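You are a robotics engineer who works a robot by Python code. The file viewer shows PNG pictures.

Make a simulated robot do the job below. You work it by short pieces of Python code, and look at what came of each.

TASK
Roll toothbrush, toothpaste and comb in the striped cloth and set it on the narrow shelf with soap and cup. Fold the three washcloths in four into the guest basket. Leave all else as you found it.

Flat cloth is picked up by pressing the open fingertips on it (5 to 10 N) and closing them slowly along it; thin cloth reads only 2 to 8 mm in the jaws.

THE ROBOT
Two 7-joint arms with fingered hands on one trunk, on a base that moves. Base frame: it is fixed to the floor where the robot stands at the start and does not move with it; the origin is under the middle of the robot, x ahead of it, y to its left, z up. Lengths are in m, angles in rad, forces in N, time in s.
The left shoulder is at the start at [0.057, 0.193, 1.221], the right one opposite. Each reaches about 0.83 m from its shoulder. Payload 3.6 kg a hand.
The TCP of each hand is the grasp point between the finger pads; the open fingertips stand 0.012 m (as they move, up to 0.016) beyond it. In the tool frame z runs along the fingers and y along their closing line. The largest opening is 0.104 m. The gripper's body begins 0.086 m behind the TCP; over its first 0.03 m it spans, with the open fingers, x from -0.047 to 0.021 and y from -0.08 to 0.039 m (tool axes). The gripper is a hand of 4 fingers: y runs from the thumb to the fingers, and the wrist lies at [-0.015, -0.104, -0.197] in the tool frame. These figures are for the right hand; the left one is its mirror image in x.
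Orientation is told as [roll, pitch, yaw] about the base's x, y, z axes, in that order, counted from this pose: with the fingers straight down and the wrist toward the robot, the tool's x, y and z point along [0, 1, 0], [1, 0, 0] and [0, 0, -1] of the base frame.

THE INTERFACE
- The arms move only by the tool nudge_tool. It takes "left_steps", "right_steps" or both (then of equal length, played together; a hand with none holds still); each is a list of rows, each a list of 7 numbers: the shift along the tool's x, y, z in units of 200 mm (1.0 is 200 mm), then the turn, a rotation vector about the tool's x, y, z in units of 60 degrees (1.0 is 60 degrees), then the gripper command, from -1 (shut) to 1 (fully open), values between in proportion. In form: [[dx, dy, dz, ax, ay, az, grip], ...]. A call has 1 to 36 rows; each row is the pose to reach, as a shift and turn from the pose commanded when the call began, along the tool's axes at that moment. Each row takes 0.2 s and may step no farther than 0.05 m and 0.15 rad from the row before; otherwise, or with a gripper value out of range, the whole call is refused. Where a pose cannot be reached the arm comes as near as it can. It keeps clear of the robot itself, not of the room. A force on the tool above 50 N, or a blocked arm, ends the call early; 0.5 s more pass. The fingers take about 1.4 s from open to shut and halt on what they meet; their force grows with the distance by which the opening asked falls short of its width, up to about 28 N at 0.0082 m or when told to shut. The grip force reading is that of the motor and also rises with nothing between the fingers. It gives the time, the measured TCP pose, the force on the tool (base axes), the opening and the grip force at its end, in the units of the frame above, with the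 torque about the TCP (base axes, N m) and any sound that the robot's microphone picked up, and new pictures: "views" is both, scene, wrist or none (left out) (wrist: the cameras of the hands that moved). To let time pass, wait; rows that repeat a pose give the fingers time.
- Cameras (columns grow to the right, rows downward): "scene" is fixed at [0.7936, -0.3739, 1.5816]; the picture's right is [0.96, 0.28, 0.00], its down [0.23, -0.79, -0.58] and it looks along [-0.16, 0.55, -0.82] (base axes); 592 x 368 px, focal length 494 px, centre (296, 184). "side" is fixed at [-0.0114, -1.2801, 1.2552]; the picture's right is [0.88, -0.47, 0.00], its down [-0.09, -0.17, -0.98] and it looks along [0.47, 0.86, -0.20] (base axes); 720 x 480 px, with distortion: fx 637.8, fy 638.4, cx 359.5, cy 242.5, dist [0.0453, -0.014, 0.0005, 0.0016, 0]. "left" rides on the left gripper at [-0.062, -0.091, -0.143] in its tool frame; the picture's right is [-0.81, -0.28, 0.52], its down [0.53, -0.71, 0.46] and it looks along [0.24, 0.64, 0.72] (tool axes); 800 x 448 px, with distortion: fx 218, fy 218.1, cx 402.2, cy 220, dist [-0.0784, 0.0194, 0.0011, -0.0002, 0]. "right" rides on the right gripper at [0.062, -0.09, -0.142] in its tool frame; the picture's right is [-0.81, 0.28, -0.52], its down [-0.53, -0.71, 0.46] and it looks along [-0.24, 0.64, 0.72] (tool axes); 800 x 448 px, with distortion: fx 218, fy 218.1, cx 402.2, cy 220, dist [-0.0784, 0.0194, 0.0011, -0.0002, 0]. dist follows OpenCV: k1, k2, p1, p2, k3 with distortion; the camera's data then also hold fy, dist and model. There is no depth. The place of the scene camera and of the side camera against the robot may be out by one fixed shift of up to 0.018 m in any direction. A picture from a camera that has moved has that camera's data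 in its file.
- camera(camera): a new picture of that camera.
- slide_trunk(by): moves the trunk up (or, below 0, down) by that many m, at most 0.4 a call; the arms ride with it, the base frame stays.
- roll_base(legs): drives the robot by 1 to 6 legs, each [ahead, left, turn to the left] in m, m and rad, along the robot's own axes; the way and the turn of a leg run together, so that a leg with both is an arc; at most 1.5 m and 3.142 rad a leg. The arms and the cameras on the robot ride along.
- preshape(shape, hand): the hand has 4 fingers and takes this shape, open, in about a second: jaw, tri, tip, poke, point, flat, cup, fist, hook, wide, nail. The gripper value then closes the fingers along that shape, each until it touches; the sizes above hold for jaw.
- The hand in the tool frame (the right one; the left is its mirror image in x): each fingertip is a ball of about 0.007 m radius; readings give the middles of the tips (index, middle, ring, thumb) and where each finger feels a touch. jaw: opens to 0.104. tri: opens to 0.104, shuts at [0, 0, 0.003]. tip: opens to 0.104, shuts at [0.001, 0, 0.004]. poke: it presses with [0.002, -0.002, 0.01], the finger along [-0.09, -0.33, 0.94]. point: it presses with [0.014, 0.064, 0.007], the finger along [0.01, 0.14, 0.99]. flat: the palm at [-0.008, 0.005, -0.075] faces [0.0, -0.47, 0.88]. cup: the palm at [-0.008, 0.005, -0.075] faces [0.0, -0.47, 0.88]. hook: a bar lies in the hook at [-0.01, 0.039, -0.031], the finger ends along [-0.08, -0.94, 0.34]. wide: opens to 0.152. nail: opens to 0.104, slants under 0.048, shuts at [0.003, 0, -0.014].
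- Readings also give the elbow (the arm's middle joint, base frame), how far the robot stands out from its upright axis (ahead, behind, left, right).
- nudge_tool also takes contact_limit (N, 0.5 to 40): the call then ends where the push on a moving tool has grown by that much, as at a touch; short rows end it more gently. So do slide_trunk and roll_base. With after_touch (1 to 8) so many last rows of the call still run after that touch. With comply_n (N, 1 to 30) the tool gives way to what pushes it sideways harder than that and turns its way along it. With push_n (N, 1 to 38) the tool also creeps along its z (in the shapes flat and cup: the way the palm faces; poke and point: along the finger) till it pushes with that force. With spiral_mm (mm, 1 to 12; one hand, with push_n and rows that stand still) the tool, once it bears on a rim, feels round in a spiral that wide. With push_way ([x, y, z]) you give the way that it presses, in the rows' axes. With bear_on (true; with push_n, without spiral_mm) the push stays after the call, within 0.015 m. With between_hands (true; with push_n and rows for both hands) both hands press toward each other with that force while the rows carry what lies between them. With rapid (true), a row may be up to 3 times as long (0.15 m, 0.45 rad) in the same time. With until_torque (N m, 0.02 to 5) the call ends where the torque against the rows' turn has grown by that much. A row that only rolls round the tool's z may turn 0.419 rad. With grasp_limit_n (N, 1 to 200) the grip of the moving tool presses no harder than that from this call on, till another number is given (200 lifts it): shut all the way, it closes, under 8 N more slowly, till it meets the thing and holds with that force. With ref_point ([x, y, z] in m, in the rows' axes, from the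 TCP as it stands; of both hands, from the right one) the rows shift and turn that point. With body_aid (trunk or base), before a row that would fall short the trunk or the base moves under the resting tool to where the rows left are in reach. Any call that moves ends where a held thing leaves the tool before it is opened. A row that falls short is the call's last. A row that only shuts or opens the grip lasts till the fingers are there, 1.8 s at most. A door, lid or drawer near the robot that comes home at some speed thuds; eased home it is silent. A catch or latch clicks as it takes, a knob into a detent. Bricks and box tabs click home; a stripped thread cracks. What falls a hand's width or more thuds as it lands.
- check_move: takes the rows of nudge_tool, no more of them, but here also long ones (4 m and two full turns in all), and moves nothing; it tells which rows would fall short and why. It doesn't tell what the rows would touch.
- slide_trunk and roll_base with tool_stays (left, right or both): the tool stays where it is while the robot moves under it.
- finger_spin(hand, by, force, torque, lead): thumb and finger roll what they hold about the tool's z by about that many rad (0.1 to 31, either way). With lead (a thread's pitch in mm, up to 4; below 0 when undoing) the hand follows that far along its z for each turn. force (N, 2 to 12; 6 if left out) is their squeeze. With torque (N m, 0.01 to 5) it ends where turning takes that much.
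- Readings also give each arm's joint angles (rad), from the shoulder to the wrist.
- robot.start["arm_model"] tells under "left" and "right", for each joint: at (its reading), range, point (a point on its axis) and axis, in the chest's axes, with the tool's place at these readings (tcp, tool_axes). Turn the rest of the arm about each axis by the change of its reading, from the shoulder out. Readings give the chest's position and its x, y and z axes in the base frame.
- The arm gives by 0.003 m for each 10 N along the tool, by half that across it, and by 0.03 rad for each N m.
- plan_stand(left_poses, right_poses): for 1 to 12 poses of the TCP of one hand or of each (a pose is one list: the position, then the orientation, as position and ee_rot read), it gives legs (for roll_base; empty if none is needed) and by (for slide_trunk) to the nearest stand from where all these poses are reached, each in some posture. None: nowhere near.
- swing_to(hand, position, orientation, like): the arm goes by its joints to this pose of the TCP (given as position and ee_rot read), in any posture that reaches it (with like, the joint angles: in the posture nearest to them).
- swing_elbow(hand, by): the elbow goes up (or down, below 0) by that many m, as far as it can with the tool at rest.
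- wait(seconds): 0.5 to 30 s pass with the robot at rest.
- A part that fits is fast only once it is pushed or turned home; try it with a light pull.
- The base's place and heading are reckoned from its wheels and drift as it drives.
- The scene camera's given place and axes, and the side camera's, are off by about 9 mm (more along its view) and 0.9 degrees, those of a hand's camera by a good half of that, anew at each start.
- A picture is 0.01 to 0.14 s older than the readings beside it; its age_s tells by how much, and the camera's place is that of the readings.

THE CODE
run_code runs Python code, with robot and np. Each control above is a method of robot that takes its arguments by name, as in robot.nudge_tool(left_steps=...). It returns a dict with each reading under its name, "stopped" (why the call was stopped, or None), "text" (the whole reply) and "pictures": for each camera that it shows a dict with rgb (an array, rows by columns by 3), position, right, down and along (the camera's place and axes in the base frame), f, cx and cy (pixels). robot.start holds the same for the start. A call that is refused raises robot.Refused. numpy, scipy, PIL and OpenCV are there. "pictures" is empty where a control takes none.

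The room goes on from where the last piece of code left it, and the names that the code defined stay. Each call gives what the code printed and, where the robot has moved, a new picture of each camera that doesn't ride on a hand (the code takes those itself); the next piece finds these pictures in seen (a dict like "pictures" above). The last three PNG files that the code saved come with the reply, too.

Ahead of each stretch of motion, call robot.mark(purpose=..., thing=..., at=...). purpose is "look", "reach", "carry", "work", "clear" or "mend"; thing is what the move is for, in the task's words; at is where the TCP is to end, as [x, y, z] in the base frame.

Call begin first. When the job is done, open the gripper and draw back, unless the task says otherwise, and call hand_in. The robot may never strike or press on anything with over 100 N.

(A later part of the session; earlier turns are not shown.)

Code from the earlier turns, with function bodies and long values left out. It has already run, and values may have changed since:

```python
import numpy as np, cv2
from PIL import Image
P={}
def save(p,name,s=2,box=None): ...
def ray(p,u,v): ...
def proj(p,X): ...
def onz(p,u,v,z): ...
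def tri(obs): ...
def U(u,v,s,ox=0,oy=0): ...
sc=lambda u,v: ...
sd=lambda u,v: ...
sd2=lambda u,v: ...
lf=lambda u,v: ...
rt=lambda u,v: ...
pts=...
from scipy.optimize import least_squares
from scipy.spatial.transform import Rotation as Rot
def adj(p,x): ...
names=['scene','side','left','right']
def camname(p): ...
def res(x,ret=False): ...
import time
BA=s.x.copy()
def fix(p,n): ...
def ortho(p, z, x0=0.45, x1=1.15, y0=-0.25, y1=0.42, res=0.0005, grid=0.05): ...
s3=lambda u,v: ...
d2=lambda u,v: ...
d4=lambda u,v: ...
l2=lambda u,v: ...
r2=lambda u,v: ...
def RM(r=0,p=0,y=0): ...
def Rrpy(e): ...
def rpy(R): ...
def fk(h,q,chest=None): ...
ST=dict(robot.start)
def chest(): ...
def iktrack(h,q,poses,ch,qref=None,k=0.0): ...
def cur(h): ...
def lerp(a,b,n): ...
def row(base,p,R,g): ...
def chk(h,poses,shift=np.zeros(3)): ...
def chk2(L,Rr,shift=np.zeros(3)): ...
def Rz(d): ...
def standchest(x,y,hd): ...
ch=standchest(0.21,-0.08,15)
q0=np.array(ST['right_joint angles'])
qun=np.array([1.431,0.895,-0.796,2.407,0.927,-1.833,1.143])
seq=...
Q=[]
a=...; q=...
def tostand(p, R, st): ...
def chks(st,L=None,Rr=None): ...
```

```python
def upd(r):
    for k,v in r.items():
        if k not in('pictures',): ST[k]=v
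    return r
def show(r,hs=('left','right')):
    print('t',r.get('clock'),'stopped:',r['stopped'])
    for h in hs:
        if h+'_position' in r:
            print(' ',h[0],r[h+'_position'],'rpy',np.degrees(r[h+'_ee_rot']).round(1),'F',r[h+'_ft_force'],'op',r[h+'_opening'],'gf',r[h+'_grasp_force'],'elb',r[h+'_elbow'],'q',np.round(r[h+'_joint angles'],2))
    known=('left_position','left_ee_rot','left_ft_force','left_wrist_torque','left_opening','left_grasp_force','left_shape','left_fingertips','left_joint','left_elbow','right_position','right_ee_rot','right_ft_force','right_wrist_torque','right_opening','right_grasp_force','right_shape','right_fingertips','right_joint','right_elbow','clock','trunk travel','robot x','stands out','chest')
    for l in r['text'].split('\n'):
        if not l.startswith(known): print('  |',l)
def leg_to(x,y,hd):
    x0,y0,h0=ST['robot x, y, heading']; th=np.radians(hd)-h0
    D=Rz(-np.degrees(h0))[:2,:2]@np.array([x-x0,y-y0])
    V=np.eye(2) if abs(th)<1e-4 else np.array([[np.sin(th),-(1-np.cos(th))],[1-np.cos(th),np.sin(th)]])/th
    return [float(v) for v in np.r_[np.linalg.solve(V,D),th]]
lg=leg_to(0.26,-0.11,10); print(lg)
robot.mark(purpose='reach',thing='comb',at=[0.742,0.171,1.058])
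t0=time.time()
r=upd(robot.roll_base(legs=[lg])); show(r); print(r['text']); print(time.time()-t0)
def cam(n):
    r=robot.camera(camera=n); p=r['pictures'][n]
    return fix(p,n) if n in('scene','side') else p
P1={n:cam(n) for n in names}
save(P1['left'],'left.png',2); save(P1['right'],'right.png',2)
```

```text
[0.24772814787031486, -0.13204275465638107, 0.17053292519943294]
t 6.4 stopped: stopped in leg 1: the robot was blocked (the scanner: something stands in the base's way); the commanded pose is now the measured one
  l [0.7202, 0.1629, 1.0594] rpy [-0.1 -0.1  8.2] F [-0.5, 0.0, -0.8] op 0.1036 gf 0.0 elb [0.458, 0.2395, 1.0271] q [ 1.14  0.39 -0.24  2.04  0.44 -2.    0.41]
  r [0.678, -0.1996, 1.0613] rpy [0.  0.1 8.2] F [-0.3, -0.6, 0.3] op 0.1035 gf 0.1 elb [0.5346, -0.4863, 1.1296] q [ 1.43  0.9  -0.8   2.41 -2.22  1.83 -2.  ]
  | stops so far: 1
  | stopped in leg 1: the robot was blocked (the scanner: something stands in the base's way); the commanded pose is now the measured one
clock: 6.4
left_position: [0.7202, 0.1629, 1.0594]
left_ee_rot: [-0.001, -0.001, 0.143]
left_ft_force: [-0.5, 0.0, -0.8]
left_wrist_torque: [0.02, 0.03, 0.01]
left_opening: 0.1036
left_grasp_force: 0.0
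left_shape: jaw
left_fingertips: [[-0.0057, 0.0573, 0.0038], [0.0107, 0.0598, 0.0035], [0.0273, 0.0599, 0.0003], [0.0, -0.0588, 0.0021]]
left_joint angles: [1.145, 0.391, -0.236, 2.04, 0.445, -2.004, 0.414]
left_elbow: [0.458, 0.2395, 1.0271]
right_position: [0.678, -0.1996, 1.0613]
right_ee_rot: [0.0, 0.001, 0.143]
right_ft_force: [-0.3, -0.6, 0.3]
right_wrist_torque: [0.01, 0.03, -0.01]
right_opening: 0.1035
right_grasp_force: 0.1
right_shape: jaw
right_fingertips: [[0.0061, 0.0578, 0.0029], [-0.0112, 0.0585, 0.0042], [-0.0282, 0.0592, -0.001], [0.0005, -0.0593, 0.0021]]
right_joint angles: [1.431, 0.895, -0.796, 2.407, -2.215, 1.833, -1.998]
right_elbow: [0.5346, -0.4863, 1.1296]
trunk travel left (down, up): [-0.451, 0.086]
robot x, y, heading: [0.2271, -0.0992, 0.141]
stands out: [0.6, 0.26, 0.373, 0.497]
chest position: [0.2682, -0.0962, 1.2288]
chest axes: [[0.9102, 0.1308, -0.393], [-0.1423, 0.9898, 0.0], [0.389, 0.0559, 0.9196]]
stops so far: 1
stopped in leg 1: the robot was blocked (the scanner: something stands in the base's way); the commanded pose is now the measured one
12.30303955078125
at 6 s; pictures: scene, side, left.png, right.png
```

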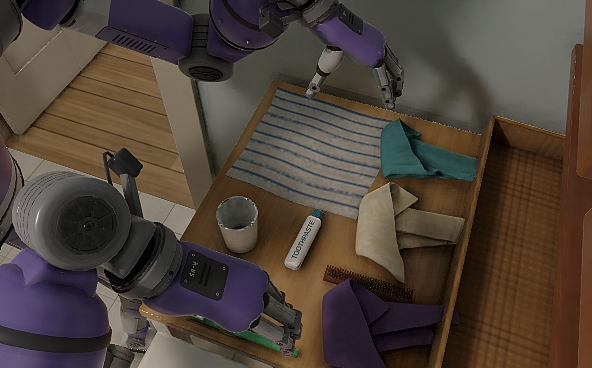

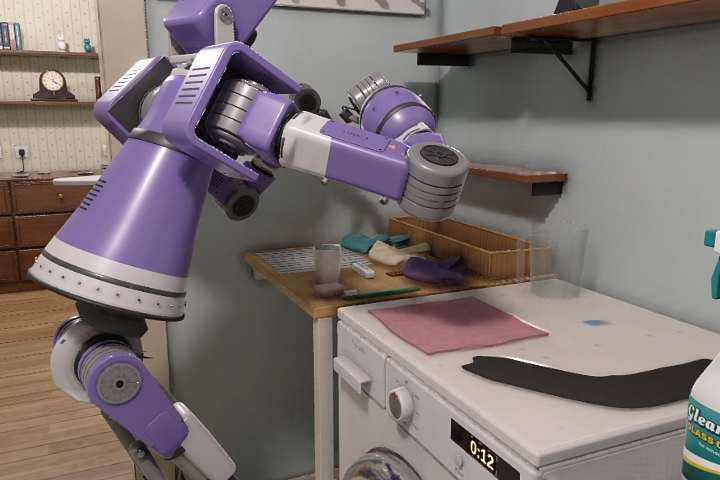

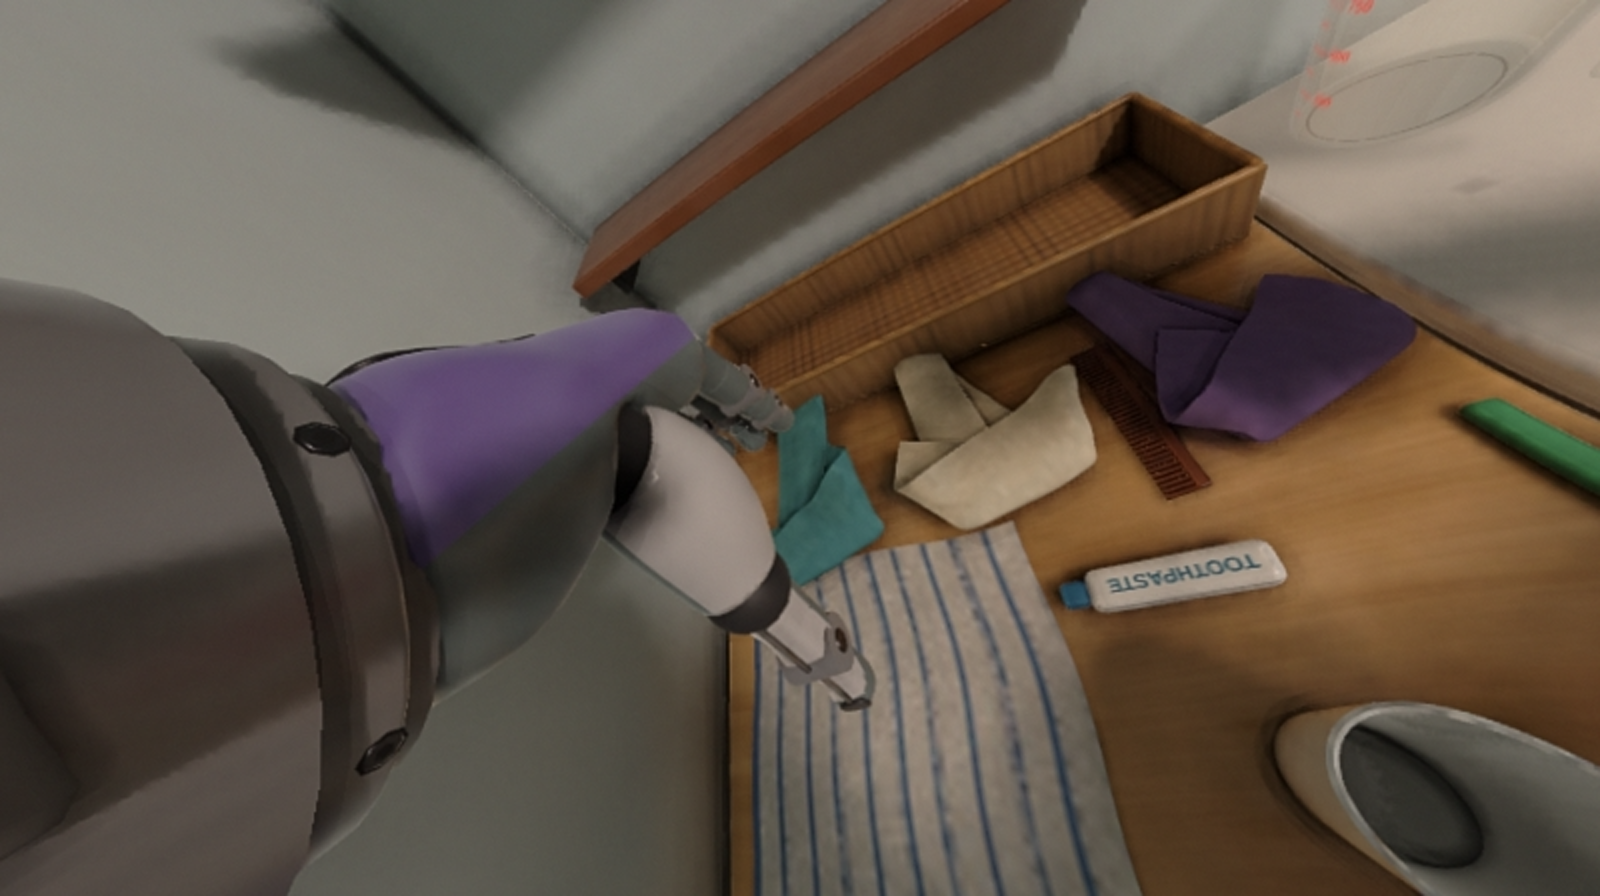

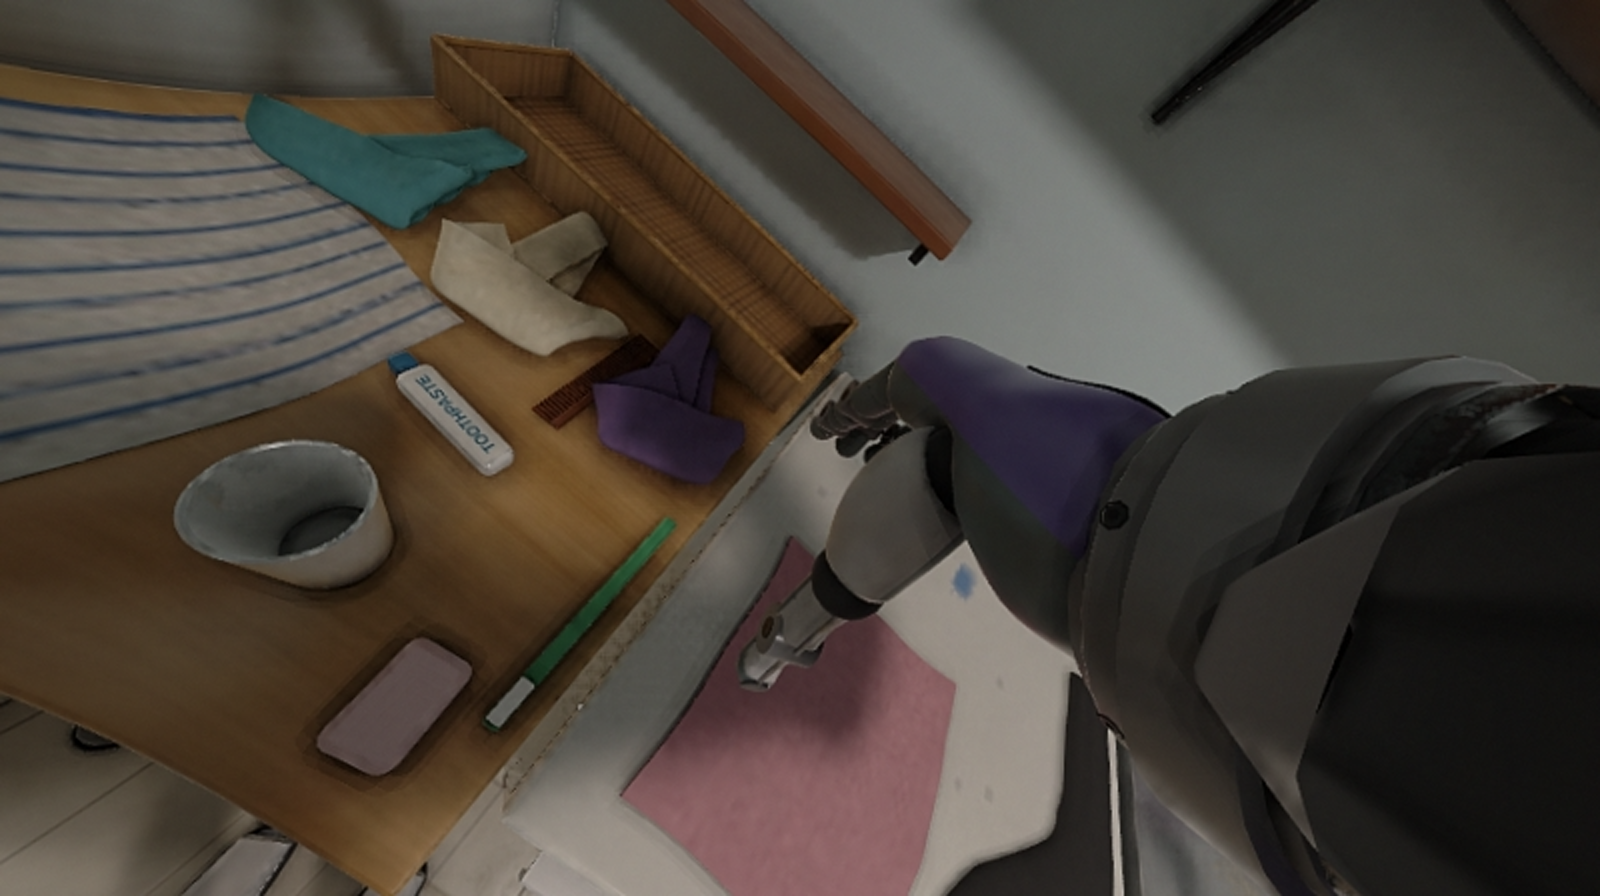

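```python
# general bundle adjustment: hand camera mount errors in the camera's own axes, odometry error for each stand
VIEWS={'s0':(P['scene'],'scene',0),'d0':(P['side'],'side',0),'l0':(P['left'],'left',0),'r0':(P['right'],'right',0),'l1':(P1['left'],'left',1),'r1':(P1['right'],'right',1)}
STANDS={0:np.zeros(2),1:np.array(ST['robot x, y, heading'][:2])}
OBS={}
for k,o in pts.items():
    OBS[k]=[({'scene':'s0','side':'d0','left':'l0','right':'r0'}[camname(p)],u,v) for p,u,v in o]
OBS['baskFL']=OBS['baskFL'][:3]+[('r0',)+U(540,19,2)]
OBS['combFR'][2]=('l0',)+U(1035,291,2)
def add(k,view,u,v,s=2): OBS.setdefault(k,[]).append((view,)+U(u,v,s))
for k,u,v in [('baskFR',1266,164),('baskBR',1135,94),('baskFL',711,329),('shelfFL',574,285),('strBR',1012,522),('combFR',1211,485),('combFL',1168,499),('combBL',1070,356),('cap',1075,595)]: add(k,'l1',u,v)
for k,u,v in [('baskFL',432,36),('baskBL',572,50),('baskBR',857,321),('baskFR',802,378),('strBR',463,323),('combFR',557,428),('combFL',533,409),('combBL',637,335),('brushend',671,522),('pinkFL',621,796),('pinkBL',793,536),('cap',402,362),('washFL',503,820),('soap',395,707)]: add(k,'r1',u,v)
add('combFL','l0',1012,305);add('combFL','s0',982,794,3);add('combBL','s0',1240,870,3)
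SOFT=('cuptop','soap','washFL','cap','brushend')
ONTAB={'tabFR':0,'tabFL':0,'strFL':.002,'strFR':.002,'strBR':.002}
KNOWN=[]  # (view,u,v,X reported,stand,sigma)
def odo(x,st):
    # reported -> world
    R=Rz(np.degrees(x[2])); c=np.r_[STANDS[st],0]
    return R,c-R@c+np.r_[x[0],x[1],0]
def handcam(p,x):
    B=np.stack([p['right'],p['down'],p['along']],1); q=dict(p)
    q['position']=p['position']+B@x[:3]; B2=B@Rot.from_rotvec(x[3:6]).as_matrix()
    q['right'],q['down'],q['along']=B2.T; return q
def xf(p,T):
    R,t=T; q=dict(p); q['position']=R@p['position']+t
    for k in['right','down','along']: q[k]=R@p[k]
    return q
def runBA(verbose=True):
    global CAL
    keys=list(OBS); ns=max(STANDS)
    def cams(x):
        T={0:(np.eye(3),np.zeros(3))}
        for i in range(1,ns+1): T[i]=odo(x[28+3*(i-1):28+3*i],i)
        Cc={}
        for v,(p,n,st) in VIEWS.items():
            i=names.index(n)
            Cc[v]=adj(p,x[6*i:6*i+6]+np.r_[x[24:27],0,0,0]) if i<2 else xf(handcam(p,x[6*i:6*i+6]),T[st])
        return Cc,T
    n0=28+3*ns
    x0=np.zeros(n0); x0[:12]=BA[:12]; x0[24:28]=BA[24:28]
    Cc,_=cams(x0); X0=np.array([tri([(Cc[v],u,w) for v,u,w in OBS[k]])[0] for k in keys])
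    def res(x,ret=False):
        Cc,T=cams(x); X=x[n0:].reshape(-1,3); r=[]; out={}
        for j,k in enumerate(keys):
            e=[]
            for v,u,w in OBS[k]:
                d=proj(Cc[v],X[j])[0]-[u,w]; e.append((v,d.round(1).tolist())); r+=list(d/(2.0 if k in SOFT else 0.7))
            out[k]=(X[j],e)
            if k in ONTAB: r.append((X[j,2]-x[27]-ONTAB[k])/0.001)
        for i,(v,u,w,Xr,st,sg) in enumerate(KNOWN):
            d=proj(Cc[v],T[st][0]@Xr+T[st][1])[0]-[u,w]; r+=list(d/sg); out['known%d'%i]=(Xr,[(v,d.round(1).tolist())])
        for i in range(4):
            s=(0.007,0.012) if i<2 else (0.004,0.007)
            r+=list(x[6*i:6*i+3]/s[0])+list(x[6*i+3:6*i+6]/s[1])
        r+=list(x[24:27]/0.01)+list(x[28:n0]/0.015)
        if ZT is not None: r.append((x[27]-ZT)/0.0005)
        return (Cc,T,out) if ret else np.array(r)
    s=least_squares(res,np.r_[x0,X0.ravel()],loss='soft_l1')
    Cc,T,out=res(s.x,True); CAL=dict(x=s.x,C=Cc,T=T,out=out)
    print(s.x[:24].reshape(4,6).round(4),s.x[24:28].round(4),'odo',s.x[28:n0].round(4))
    if verbose:
        for k,(X,e) in out.items(): print(k,X.round(4),[a for a in e if max(map(abs,a[1]))>1.2])
ZT=None
runBA()
save(P1['scene'],'a.png',8,(290,50,420,130)); save(P['scene'],'b.png',8,(180,20,300,90)); save(P1['scene'],'c.png',8,(230,280,330,368))
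```

```text
[[ 0.0001  0.0029  0.0048  0.0032 -0.0025  0.0072]
 [ 0.0013  0.0003 -0.0177 -0.0068  0.0014  0.0007]
 [ 0.002   0.0007  0.0038  0.009   0.0065 -0.0066]
 [ 0.003  -0.0007 -0.0098  0.005   0.0055  0.0057]] [ 0.0029  0.0075 -0.0061  0.8473] odo [0.0024 0.0022 0.0069]
tabFR [ 0.4882 -0.1637  0.8472] []
tabFL [0.5253 0.3795 0.8469] []
strFL [0.5417 0.3593 0.8505] []
strFR [0.5204 0.1138 0.8488] [('r0', [-1.8, 0.4])]
strBR [0.7697 0.0904 0.8493] [('d0', [1.4, 0.7]), ('r0', [-1.4, -0.6])]
baskFL [0.9641 0.3378 0.9169] [('l1', [-4.1, 48.1]), ('r1', [2.1, 0.1])]
baskFR [ 0.9198 -0.1726  0.9185] [('r0', [-1.4, 0.6])]
baskBR [ 1.0893 -0.1863  0.9123] []
baskBL [1.1213 0.3156 0.9177] []
shelfFL [1.0322 0.3469 1.0877] []
shelfFR [ 1.005  -0.1925  1.0871] []
brushend [ 0.74   -0.1579  0.8543] []
cap [0.7049 0.0757 0.8618] []
combFR [ 0.745  -0.0336  0.8513] [('d0', [1.9, -0.1])]
cuptop [ 0.5934 -0.0019  0.9301] []
soap [ 0.549  -0.1007  0.8698] [('s0', [-2.7, 0.2])]
washFL [ 0.5295 -0.1862  0.8436] [('d0', [-0.1, 1.3]), ('r1', [-1.3, -0.7])]
pinkFL [ 0.5678 -0.241   0.8522] []
pinkBL [ 0.8049 -0.2611  0.8527] []
combFL [ 0.7457 -0.0079  0.8518] []
combBL [ 0.8849 -0.0112  0.852 ] [('r1', [1.9, -0.7])]
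at 6 s; pictures: a.png, b.png, c.png
```

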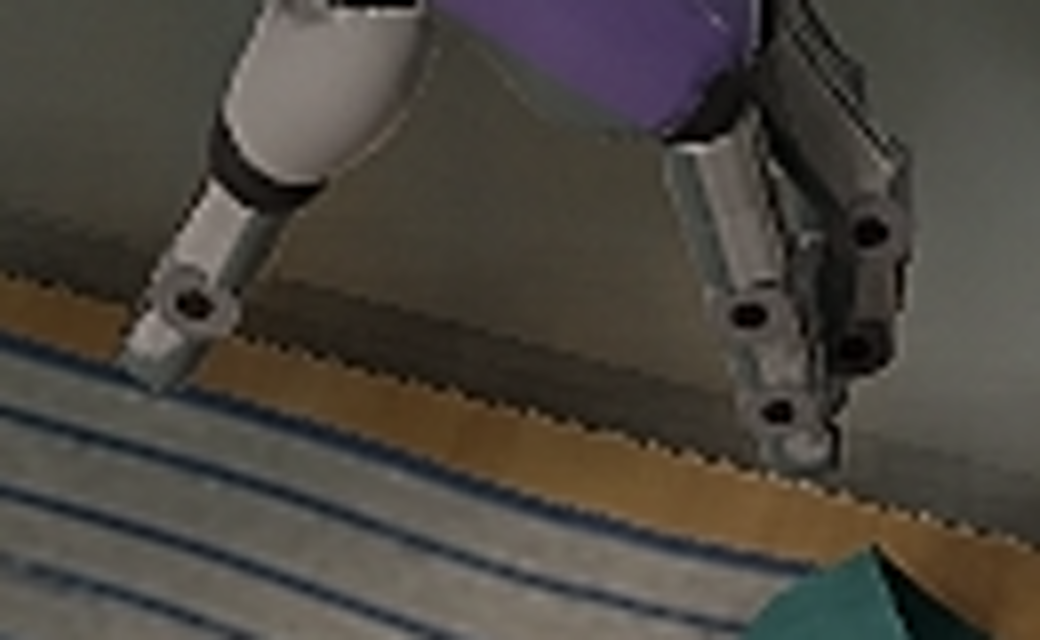

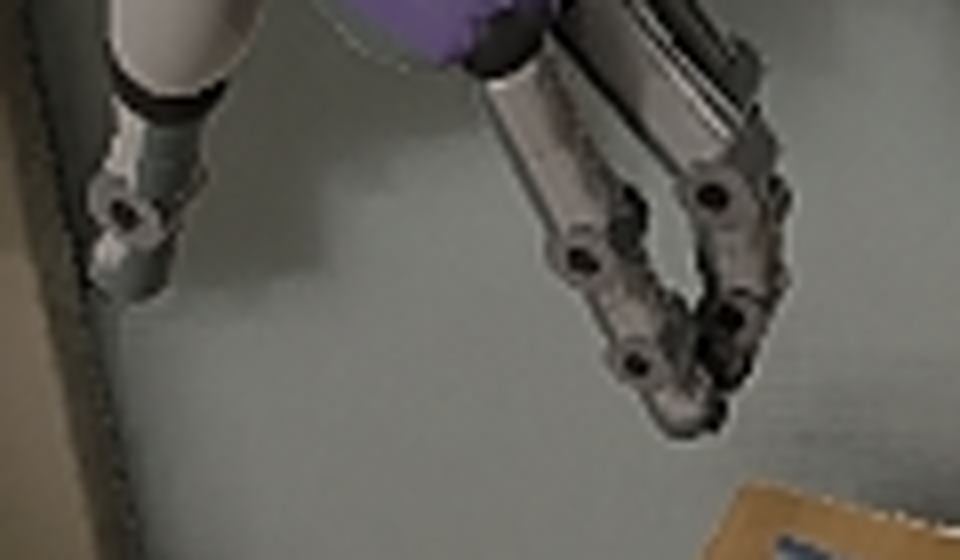

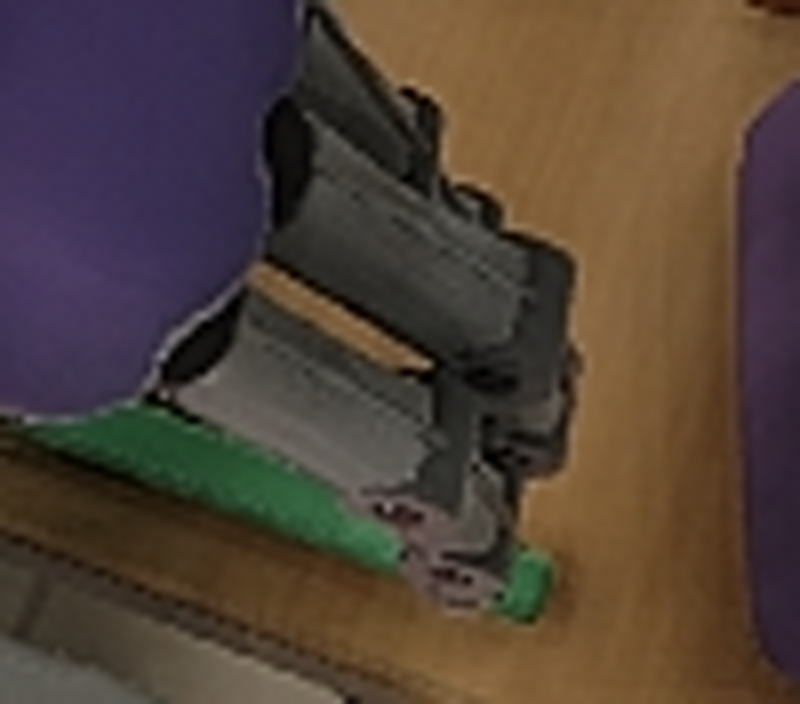

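```python
OBS['baskFL']=[o for o in OBS['baskFL'] if o[0] not in('l0','l1')]
add('baskBL','l0',680,286);add('baskBL','l1',711,329)
def tips(st,h):
    return np.array(st[h+'_position'])+np.array(st[h+'_fingertips'])@Rrpy(st[h+'_ee_rot']).T
t0_=tips(robot.start,'left'); t1_=tips(ST,'left'); tr=tips(robot.start,'right')
KNOWN=[('s0',)+U(128,272,8,180,20)+(t0_[3],0,1.0),('s0',)+U(685,408,8,180,20)+(t0_[0],0,1.0),('s0',)+U(150,362,8,290,50)+(t1_[3],1,1.0),('s0',)+U(800,445,8,290,50)+(t1_[0],1,1.0),
('l0',)+U(850,690,2)+(t0_[3],0,3),('l0',)+U(778,415,2)+(t0_[0],0,2),('r0',)+U(757,670,2)+(tr[3],0,3),('r0',)+U(824,425,2)+(tr[0],0,2)]
runBA()
STAND=1
def wcam(p,n):
    # calibrated camera in the world (start) frame
    x=CAL['x']; i=names.index(n)
    if i<2:
        q=dict(CAL['C']['s0' if i==0 else 'd0']); q['rgb']=p['rgb']; return q
    return xf(handcam(p,x[6*i:6*i+6]),CAL['T'][STAND])
def cam(n):
    p=robot.camera(camera=n)['pictures'][n]; q=wcam(p,n); q['raw']=p; return q
L1=wcam(P1['left'],'left'); R1=wcam(P1['right'],'right'); S0=wcam(P['scene'],'scene')
Image.fromarray(ortho(L1,0.851,0.6,1.0,-0.22,0.38)).save('o1.png')
Image.fromarray(ortho(R1,0.851,0.48,1.0,-0.22,0.38)).save('o2.png')
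```

```text
[[-0.0014  0.0021  0.0042  0.0028 -0.0033  0.0066]
 [ 0.0025  0.002  -0.0156 -0.0074  0.0028 -0.    ]
 [ 0.0007  0.0028  0.0048  0.0099  0.0053 -0.0053]
 [-0.0003 -0.0019 -0.0096  0.0066  0.0038  0.0052]] [ 0.0019  0.0135 -0.007   0.848 ] odo [0.002  0.0029 0.0053]
tabFR [ 0.4876 -0.1592  0.8478] []
tabFL [0.5249 0.3816 0.8476] []
strFL [0.5406 0.362  0.8512] []
strFR [0.5197 0.1169 0.8495] [('r0', [-1.6, 0.3])]
strBR [0.7682 0.0934 0.8501] [('d0', [1.5, 0.6])]
baskFL [0.9625 0.3428 0.9158] [('r1', [1.4, -0.1])]
baskFR [ 0.9172 -0.1689  0.9188] []
baskBR [ 1.0861 -0.1828  0.9127] [('r0', [1.4, -0.2]), ('r1', [1.4, 0.2])]
baskBL [1.1273 0.3268 0.9135] [('l0', [0.1, -1.6])]
shelfFL [1.0296 0.3481 1.0879] []
shelfFR [ 1.0039 -0.1876  1.0863] []
brushend [ 0.7383 -0.1537  0.8548] []
cap [0.7037 0.0788 0.8624] []
combFR [ 0.7434 -0.0301  0.852 ] [('d0', [1.9, -0.2]), ('r0', [1.6, 0.1])]
cuptop [0.5922 0.0017 0.9306] []
soap [ 0.5483 -0.0969  0.8703] [('s0', [-2.6, 0.4])]
washFL [ 0.5287 -0.1818  0.8441] [('d0', [0.0, 1.4]), ('r1', [-1.7, -0.6])]
pinkFL [ 0.5669 -0.2365  0.8527] []
pinkBL [ 0.803  -0.2568  0.853 ] []
combFL [ 0.7441 -0.0045  0.8527] []
combBL [ 0.8827 -0.0081  0.8536] [('r1', [2.2, -0.9])]
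known0 [0.4652 0.1932 1.0556] []
known1 [0.5813 0.1875 1.0537] []
known2 [0.662  0.1545 1.0572] [('s0', [1.6, -2.1])]
known3 [0.7777 0.1654 1.0557] [('s0', [-1.4, -0.7])]
known4 [0.4652 0.1932 1.0556] [('l0', [-0.3, -4.9])]
known5 [0.5813 0.1875 1.0537] [('l0', [0.9, 3.7])]
known6 [ 0.3703 -0.159   1.0598] []
known7 [ 0.4874 -0.1534  1.059 ] []
at 6 s; pictures: o1.png, o2.png
```

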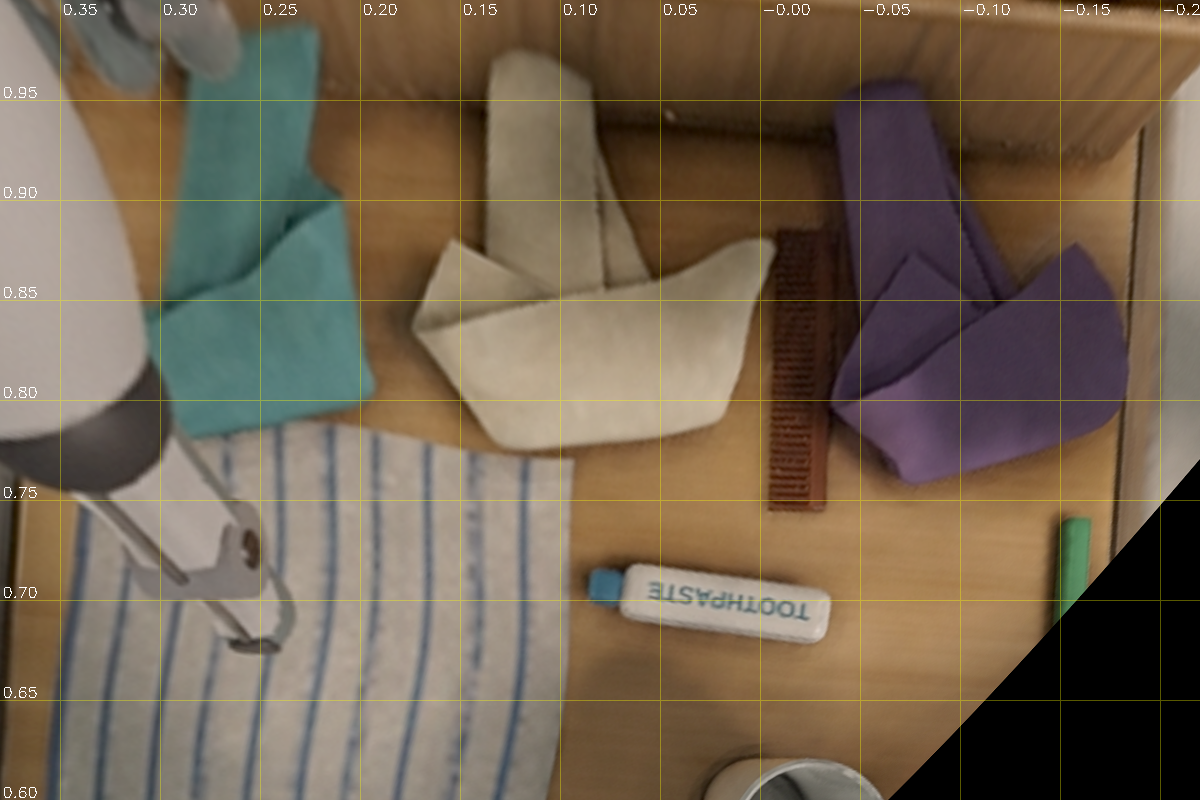

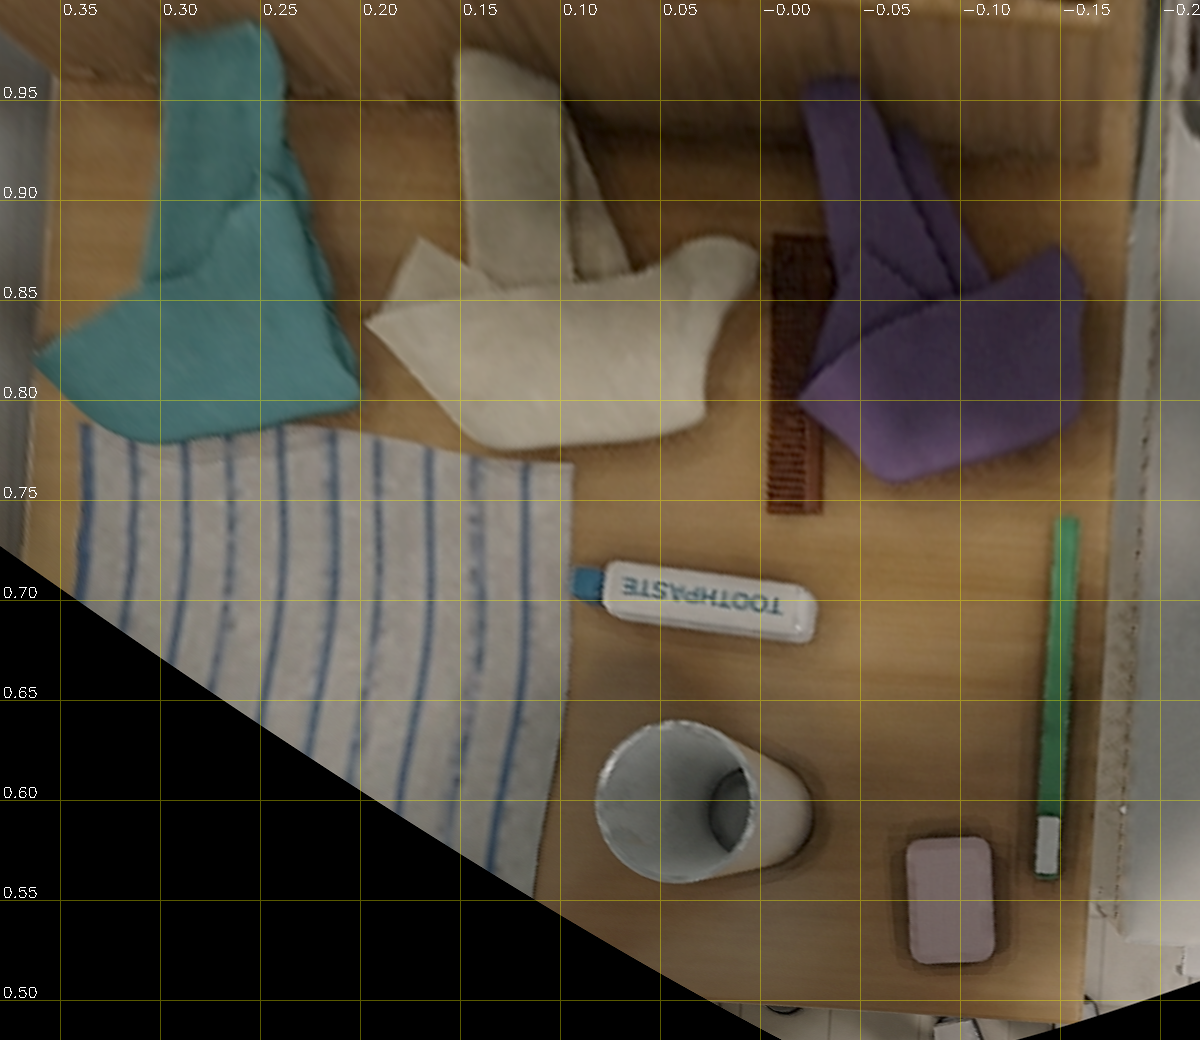

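```python
from scipy.interpolate import CubicSpline, PchipInterpolator
from scipy.spatial.transform import RotationSpline, Slerp
def w2r(p,R):
    Rr,t=CAL['T'][STAND]; return Rr.T@(np.array(p,float)-t),Rr.T@R
def r2w(p,R):
    Rr,t=CAL['T'][STAND]; return Rr@np.array(p,float)+t,Rr@R
CMD={h:cur(h) for h in('left','right')}   # commanded pose, reported frame
GRIP={'left':1.0,'right':1.0}
def G(op): return float(np.clip(2*op/0.104-1,-1,1))
def wp(h): return r2w(*cur(h))
def wc(h): return r2w(*CMD[h])
def wtips(h):
    p,R=wp(h); return p+np.array(ST[h+'_fingertips'])@R.T
def curve(h,W,ts=None):
    # W: list of (p,R,g) in the world frame; gives f(s), s in 0..1
    p0,Rc=wc(h); Ps=[p0];Rs=[Rc];Gs=[GRIP[h]]
    for w in W:
        Ps.append(Ps[-1] if w[0] is None else np.array(w[0],float)); Rs.append(Rs[-1] if w[1] is None else w[1]); Gs.append(Gs[-1] if len(w)<3 or w[2] is None else w[2])
    Ps=np.array(Ps); rv=[np.zeros(3)]+[Rot.from_matrix(R@Rs[0].T).as_rotvec() for R in Rs[1:]]
    if ts is None:
        d=[max(np.linalg.norm(Ps[i+1]-Ps[i]),0.25*np.linalg.norm(Rot.from_matrix(Rs[i+1]@Rs[i].T).as_rotvec()),0.03*abs(Gs[i+1]-Gs[i]),1e-4)**0.75 for i in range(len(W))]
        ts=np.cumsum(d)/np.sum(d)
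    t=np.r_[0,ts]; f=PchipInterpolator(t,np.c_[Ps,np.array(rv),Gs])
    def F(s):
        v=f(s); return v[:3],Rot.from_rotvec(v[3:6]).as_matrix()@Rs[0],float(np.clip(v[6],-1,1))
    return F
def ease(u,a=0.25):
    u=np.asarray(u,float); v=1/(1-a)
    return np.where(u<a,0.5*v*u*u/a,np.where(u>1-a,1-0.5*v*(1-u)**2/a,v*(u-a/2)))
def plan(L=None,R=None,v=0.2,w=0.68,n=None,ts=None,a=0.2,hold=0):
    F={h:curve(h,W,ts) for h,W in(('left',L),('right',R)) if W}
    for N in ([n] if n else range(1,200)):
        S=ease(np.arange(N+1)/N,a) if a else np.arange(N+1)/N
        out={h:[f(s) for s in S] for h,f in F.items()}; ok=True
        for h,o in out.items():
            for i in range(N):
                if np.linalg.norm(o[i+1][0]-o[i][0])>min(v*0.2,0.049) or np.linalg.norm(Rot.from_matrix(o[i+1][1]@o[i][1].T).as_rotvec())>min(w*0.2,0.147): ok=False;break
        if ok: break
    return {h:o[1:]+[o[-1]]*hold for h,o in out.items()}
def rows_of(pl): return {h+'_steps':[row(CMD[h],*w2r(p,R),g) for p,R,g in o] for h,o in pl.items()}
def check(pl):
    n=len(next(iter(pl.values())))
    if n>36:
        idx=np.unique(np.linspace(0,n-1,36).round().astype(int)); pl={h:[o[i] for i in idx] for h,o in pl.items()}
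    r=robot.check_move(**rows_of(pl)); t='\n'.join(l for l in r['text'].split('\n') if 'fingertips' not in l); print('check',n,'rows:',t); return 'every row is in reach' in t
def wshow(r,hs):
    print('t',r.get('clock'),'stopped:',r['stopped'])
    for h in hs:
        p,R=wp(h); e=r2w(ST[h+'_elbow'],np.eye(3))[0]
        print(' ',h[0],p.round(4),'rpy',np.degrees(rpy(R)).round(1),'F',ST[h+'_ft_force'],'op',ST[h+'_opening'],'gf',ST[h+'_grasp_force'],'elb',e.round(3),'q',np.round(ST[h+'_joint angles'],2))
    known=('left_position','left_ee_rot','left_ft_force','left_wrist_torque','left_opening','left_grasp_force','left_shape','left_fingertips','left_joint','left_elbow','right_position','right_ee_rot','right_ft_force','right_wrist_torque','right_opening','right_grasp_force','right_shape','right_fingertips','right_joint','right_elbow','clock','trunk travel','robot x','stands out','chest','stops so far')
    for l in r['text'].split('\n'):
        if not l.startswith(known): print('  |',l)
LOG=[]
def run(pl,quiet=False,**kw):
    n=len(next(iter(pl.values())))
    for i in range(0,n,36):
        part={h:o[i:i+36] for h,o in pl.items()}
        r=upd(robot.nudge_tool(**rows_of(part),**kw)); LOG.append(r)
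        for h,o in part.items():
            GRIP[h]=o[-1][2]; tgt=w2r(*o[-1][:2])
            if r['stopped'] or 'comply_n' in kw: CMD[h]=cur(h)
            elif 'push_n' in kw:
                z=tgt[1][:,2]; CMD[h]=(tgt[0]+z*((cur(h)[0]-tgt[0])@z+0.0003*kw['push_n']),tgt[1])
            else: CMD[h]=tgt
        if r['stopped']: break
    if not quiet or r['stopped']: wshow(r,list(pl))
    return r
def go(L=None,R=None,v=0.2,w=0.68,n=None,ts=None,a=0.2,hold=0,quiet=False,**kw):
    return run(plan(L,R,v,w,n,ts,a,hold),quiet,**kw)
def mark(purpose,thing,at): robot.mark(purpose=purpose,thing=thing,at=[float(x) for x in w2r(at,np.eye(3))[0]])
ZTAB=0.848
mark('reach','comb',[0.78,-0.019,0.85])
r=upd(robot.preshape(shape='nail',hand='left')); wshow(r,['left']); print(ST['left_fingertips'])
pl=plan(L=[((0.755,0.07,0.99),RM(0,0,-45),G(0.06)),((0.765,-0.018,0.90),RM(0,0,-91.5),G(0.04))],R=[((0.70,-0.37,1.05),RM(0,0,35),1)])
check(pl)
```

```text
t 7.3 stopped: None
  l [0.7207 0.1684 1.0594] rpy [-0.1 -0.1  8.5] F [-0.3, 0.1, -0.1] op 0.1035 gf 0.1 elb [0.458 0.244 1.027] q [ 1.14  0.39 -0.24  2.04  0.44 -2.    0.41]
[[-0.0011, 0.0575, 0.0031], [0.0088, -0.0027, -0.0416], [0.0248, -0.0072, -0.0514], [0.0, -0.0588, 0.0021]]
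check 17 rows: right hand would fall short: row 15, 16, 17 (row 15: joint 7 at its end (1 is at the shoulder); short by 0.004 m and 0.017 rad; another posture of the arm reaches the last pose; with body_aid the robot looks for a place from which the rows are in reach)
at 7 s; pictures: scene, side
```

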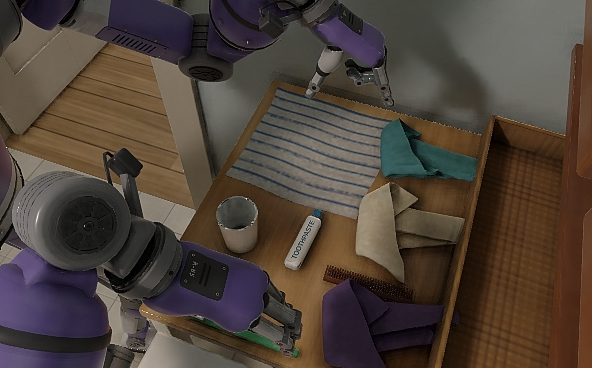

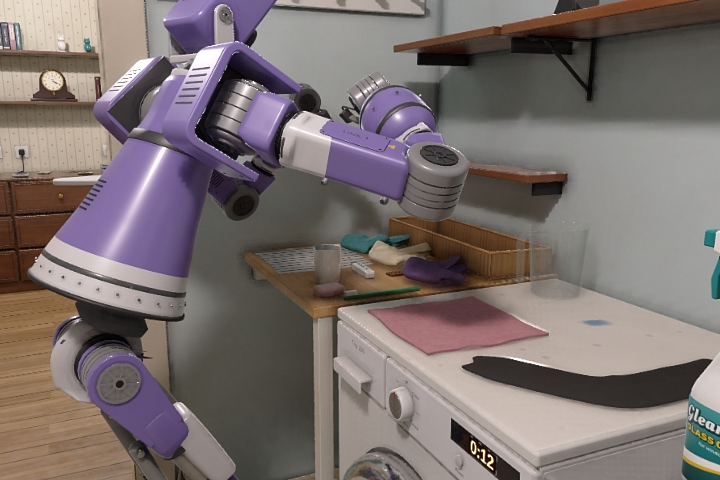

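```python
pl=plan(L=[((0.755,0.07,0.99),RM(0,0,-45),G(0.06)),((0.768,-0.018,0.895),RM(0,0,-91.5),G(0.04))],R=[((0.70,-0.35,1.05),RM(0,0,12),1)])
if check(pl):
    t0=time.time(); r=run(pl); print(time.time()-t0, ST['left_fingertips'],wtips('left').round(4))
    Lc=cam('left')
    def mk(p,X,name,s=2,box=None,col=(255,0,0)):
        im=p['rgb']; ox=oy=0
        if box: im=im[box[1]:box[3],box[0]:box[2]]; ox,oy=box[:2]
        im=cv2.resize(im,None,fx=s,fy=s,interpolation=cv2.INTER_CUBIC); im=(255*(im/255.)**0.8).astype('u1')
        if X is not None:
            for i,(u,v) in enumerate(proj(p,X)):
                c=(int((u-ox+.5)*s),int((v-oy+.5)*s)); cv2.circle(im,c,3,col,-1); cv2.putText(im,str(i),(c[0]+4,c[1]-4),0,0.45,col,1)
        Image.fromarray(im).save(name)
    mk(Lc,np.r_[wtips('left'),[CAL['out'][k][0] for k in('combFR','combFL','combBL')]],'a.png',2)
```

```text
check 17 rows: every row is in reach
t 11.2 stopped: None
  l [ 0.7685 -0.0185  0.8943] rpy [  0.    0.1 -91.6] F [0.6, -0.3, -0.1] op 0.0405 gf 0.0 elb [0.51  0.166 1.05 ] q [ 1.31  0.16 -0.65  1.11  1.21 -1.57 -1.17]
  r [ 0.6986 -0.3508  1.0493] rpy [-0.2  0.1 12.1] F [-0.2, -0.2, -0.4] op 0.1035 gf 0.0 elb [ 0.389 -0.583  1.222] q [ 1.18  1.57 -0.67  2.28 -1.92  1.14 -2.41]
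  | left joints allow a turn about the tool's z of: [0.524, -2.967]
  | right joints allow a turn about the tool's z of: [0.873, -0.349]
6.682643890380859 [[-0.0012, 0.0271, -0.0134], [0.0088, -0.0037, -0.0474], [0.0253, -0.0063, -0.055], [-0.0016, -0.0284, -0.0151]] [[ 0.7665 -0.0456  0.9076]
 [ 0.7774 -0.0152  0.9417]
 [ 0.7939 -0.013   0.9493]
 [ 0.7677  0.0099  0.9095]]
at 11 s; pictures: scene, side, a.png
```

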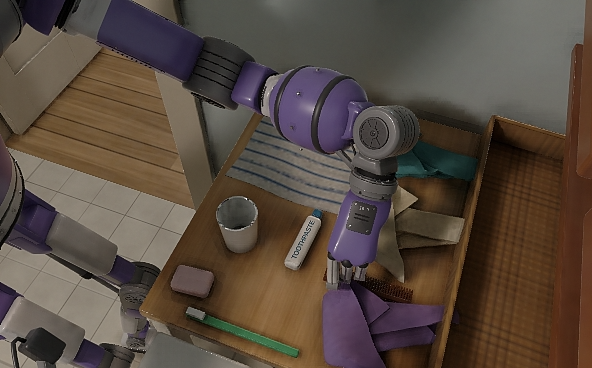

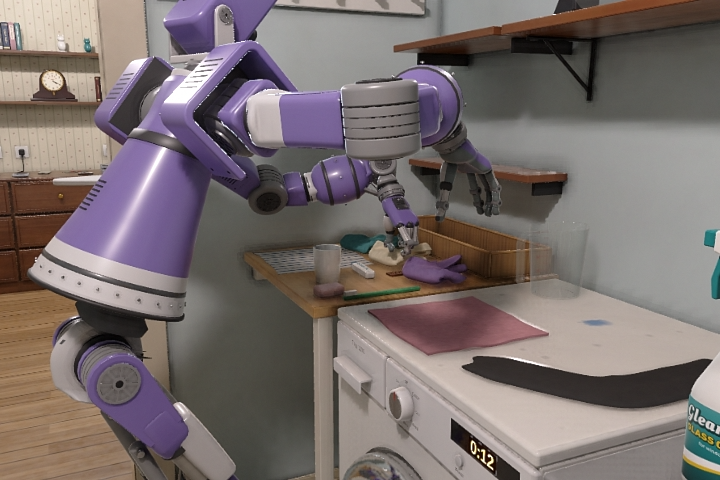

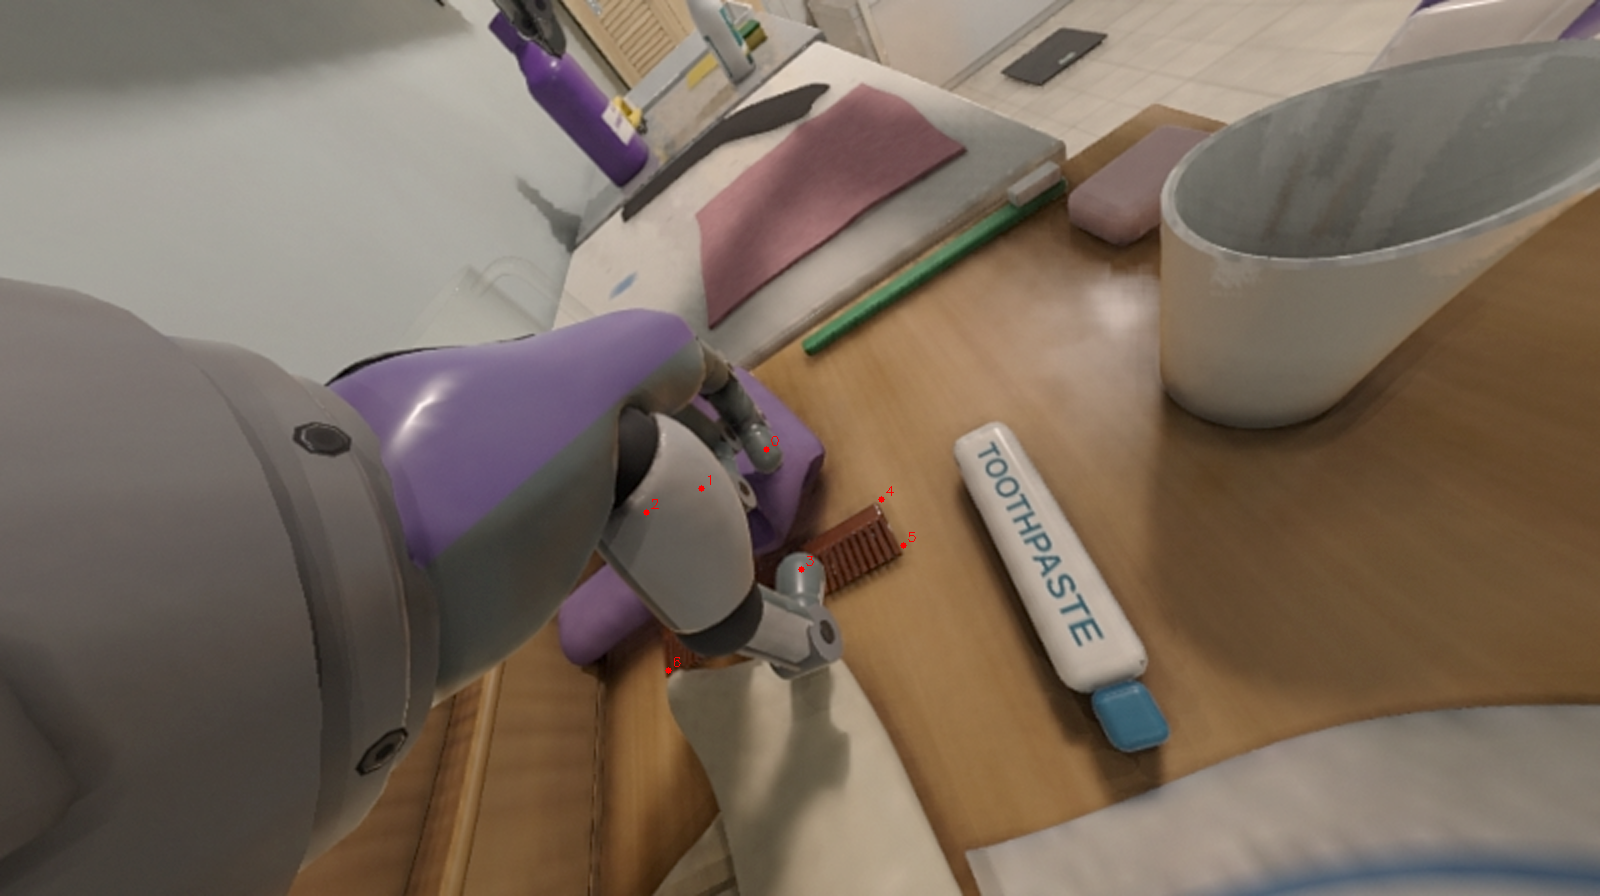

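```python
mark('reach','comb',[0.779,-0.0175,0.842])
r=go(L=[((0.771,-0.017,0.858),None,G(0.038)),((0.780,-0.017,0.846),None,G(0.038))],v=0.08)
r=go(L=[(None,None,None)],n=4,push_n=3)
print(wtips('left').round(4))
mk(cam('left'),wtips('left'),'a.png',4,(280,150,560,400))
```

```text
t 12.6 stopped: None
  l [ 0.7784 -0.0177  0.8497] rpy [  0.   -0.5 -91.9] F [-2.9, -0.1, 7.0] op 0.0398 gf 0.0 elb [0.517 0.151 1.048] q [ 1.31  0.1  -0.66  0.9   1.2  -1.48 -1.32]
  | left joints allow a turn about the tool's z of: [0.349, -3.316]
t 13.7 stopped: None
  l [ 0.7793 -0.0182  0.8509] rpy [  0.1  -0.3 -91.8] F [-1.0, -0.6, 3.9] op 0.0397 gf 0.1 elb [0.517 0.153 1.048] q [ 1.32  0.1  -0.66  0.9   1.2  -1.48 -1.32]
  | left_mean force: [-1.57, -0.01, 5.27]
  | right_mean force: [0.12, 0.02, -0.32]
  | left joints allow a turn about the tool's z of: [0.349, -3.316]
[[ 0.7758 -0.0439  0.8653]
 [ 0.7881 -0.0144  0.8983]
 [ 0.8047 -0.0123  0.9059]
 [ 0.7789  0.0093  0.8656]]
at 14 s; pictures: scene, side, a.png
```

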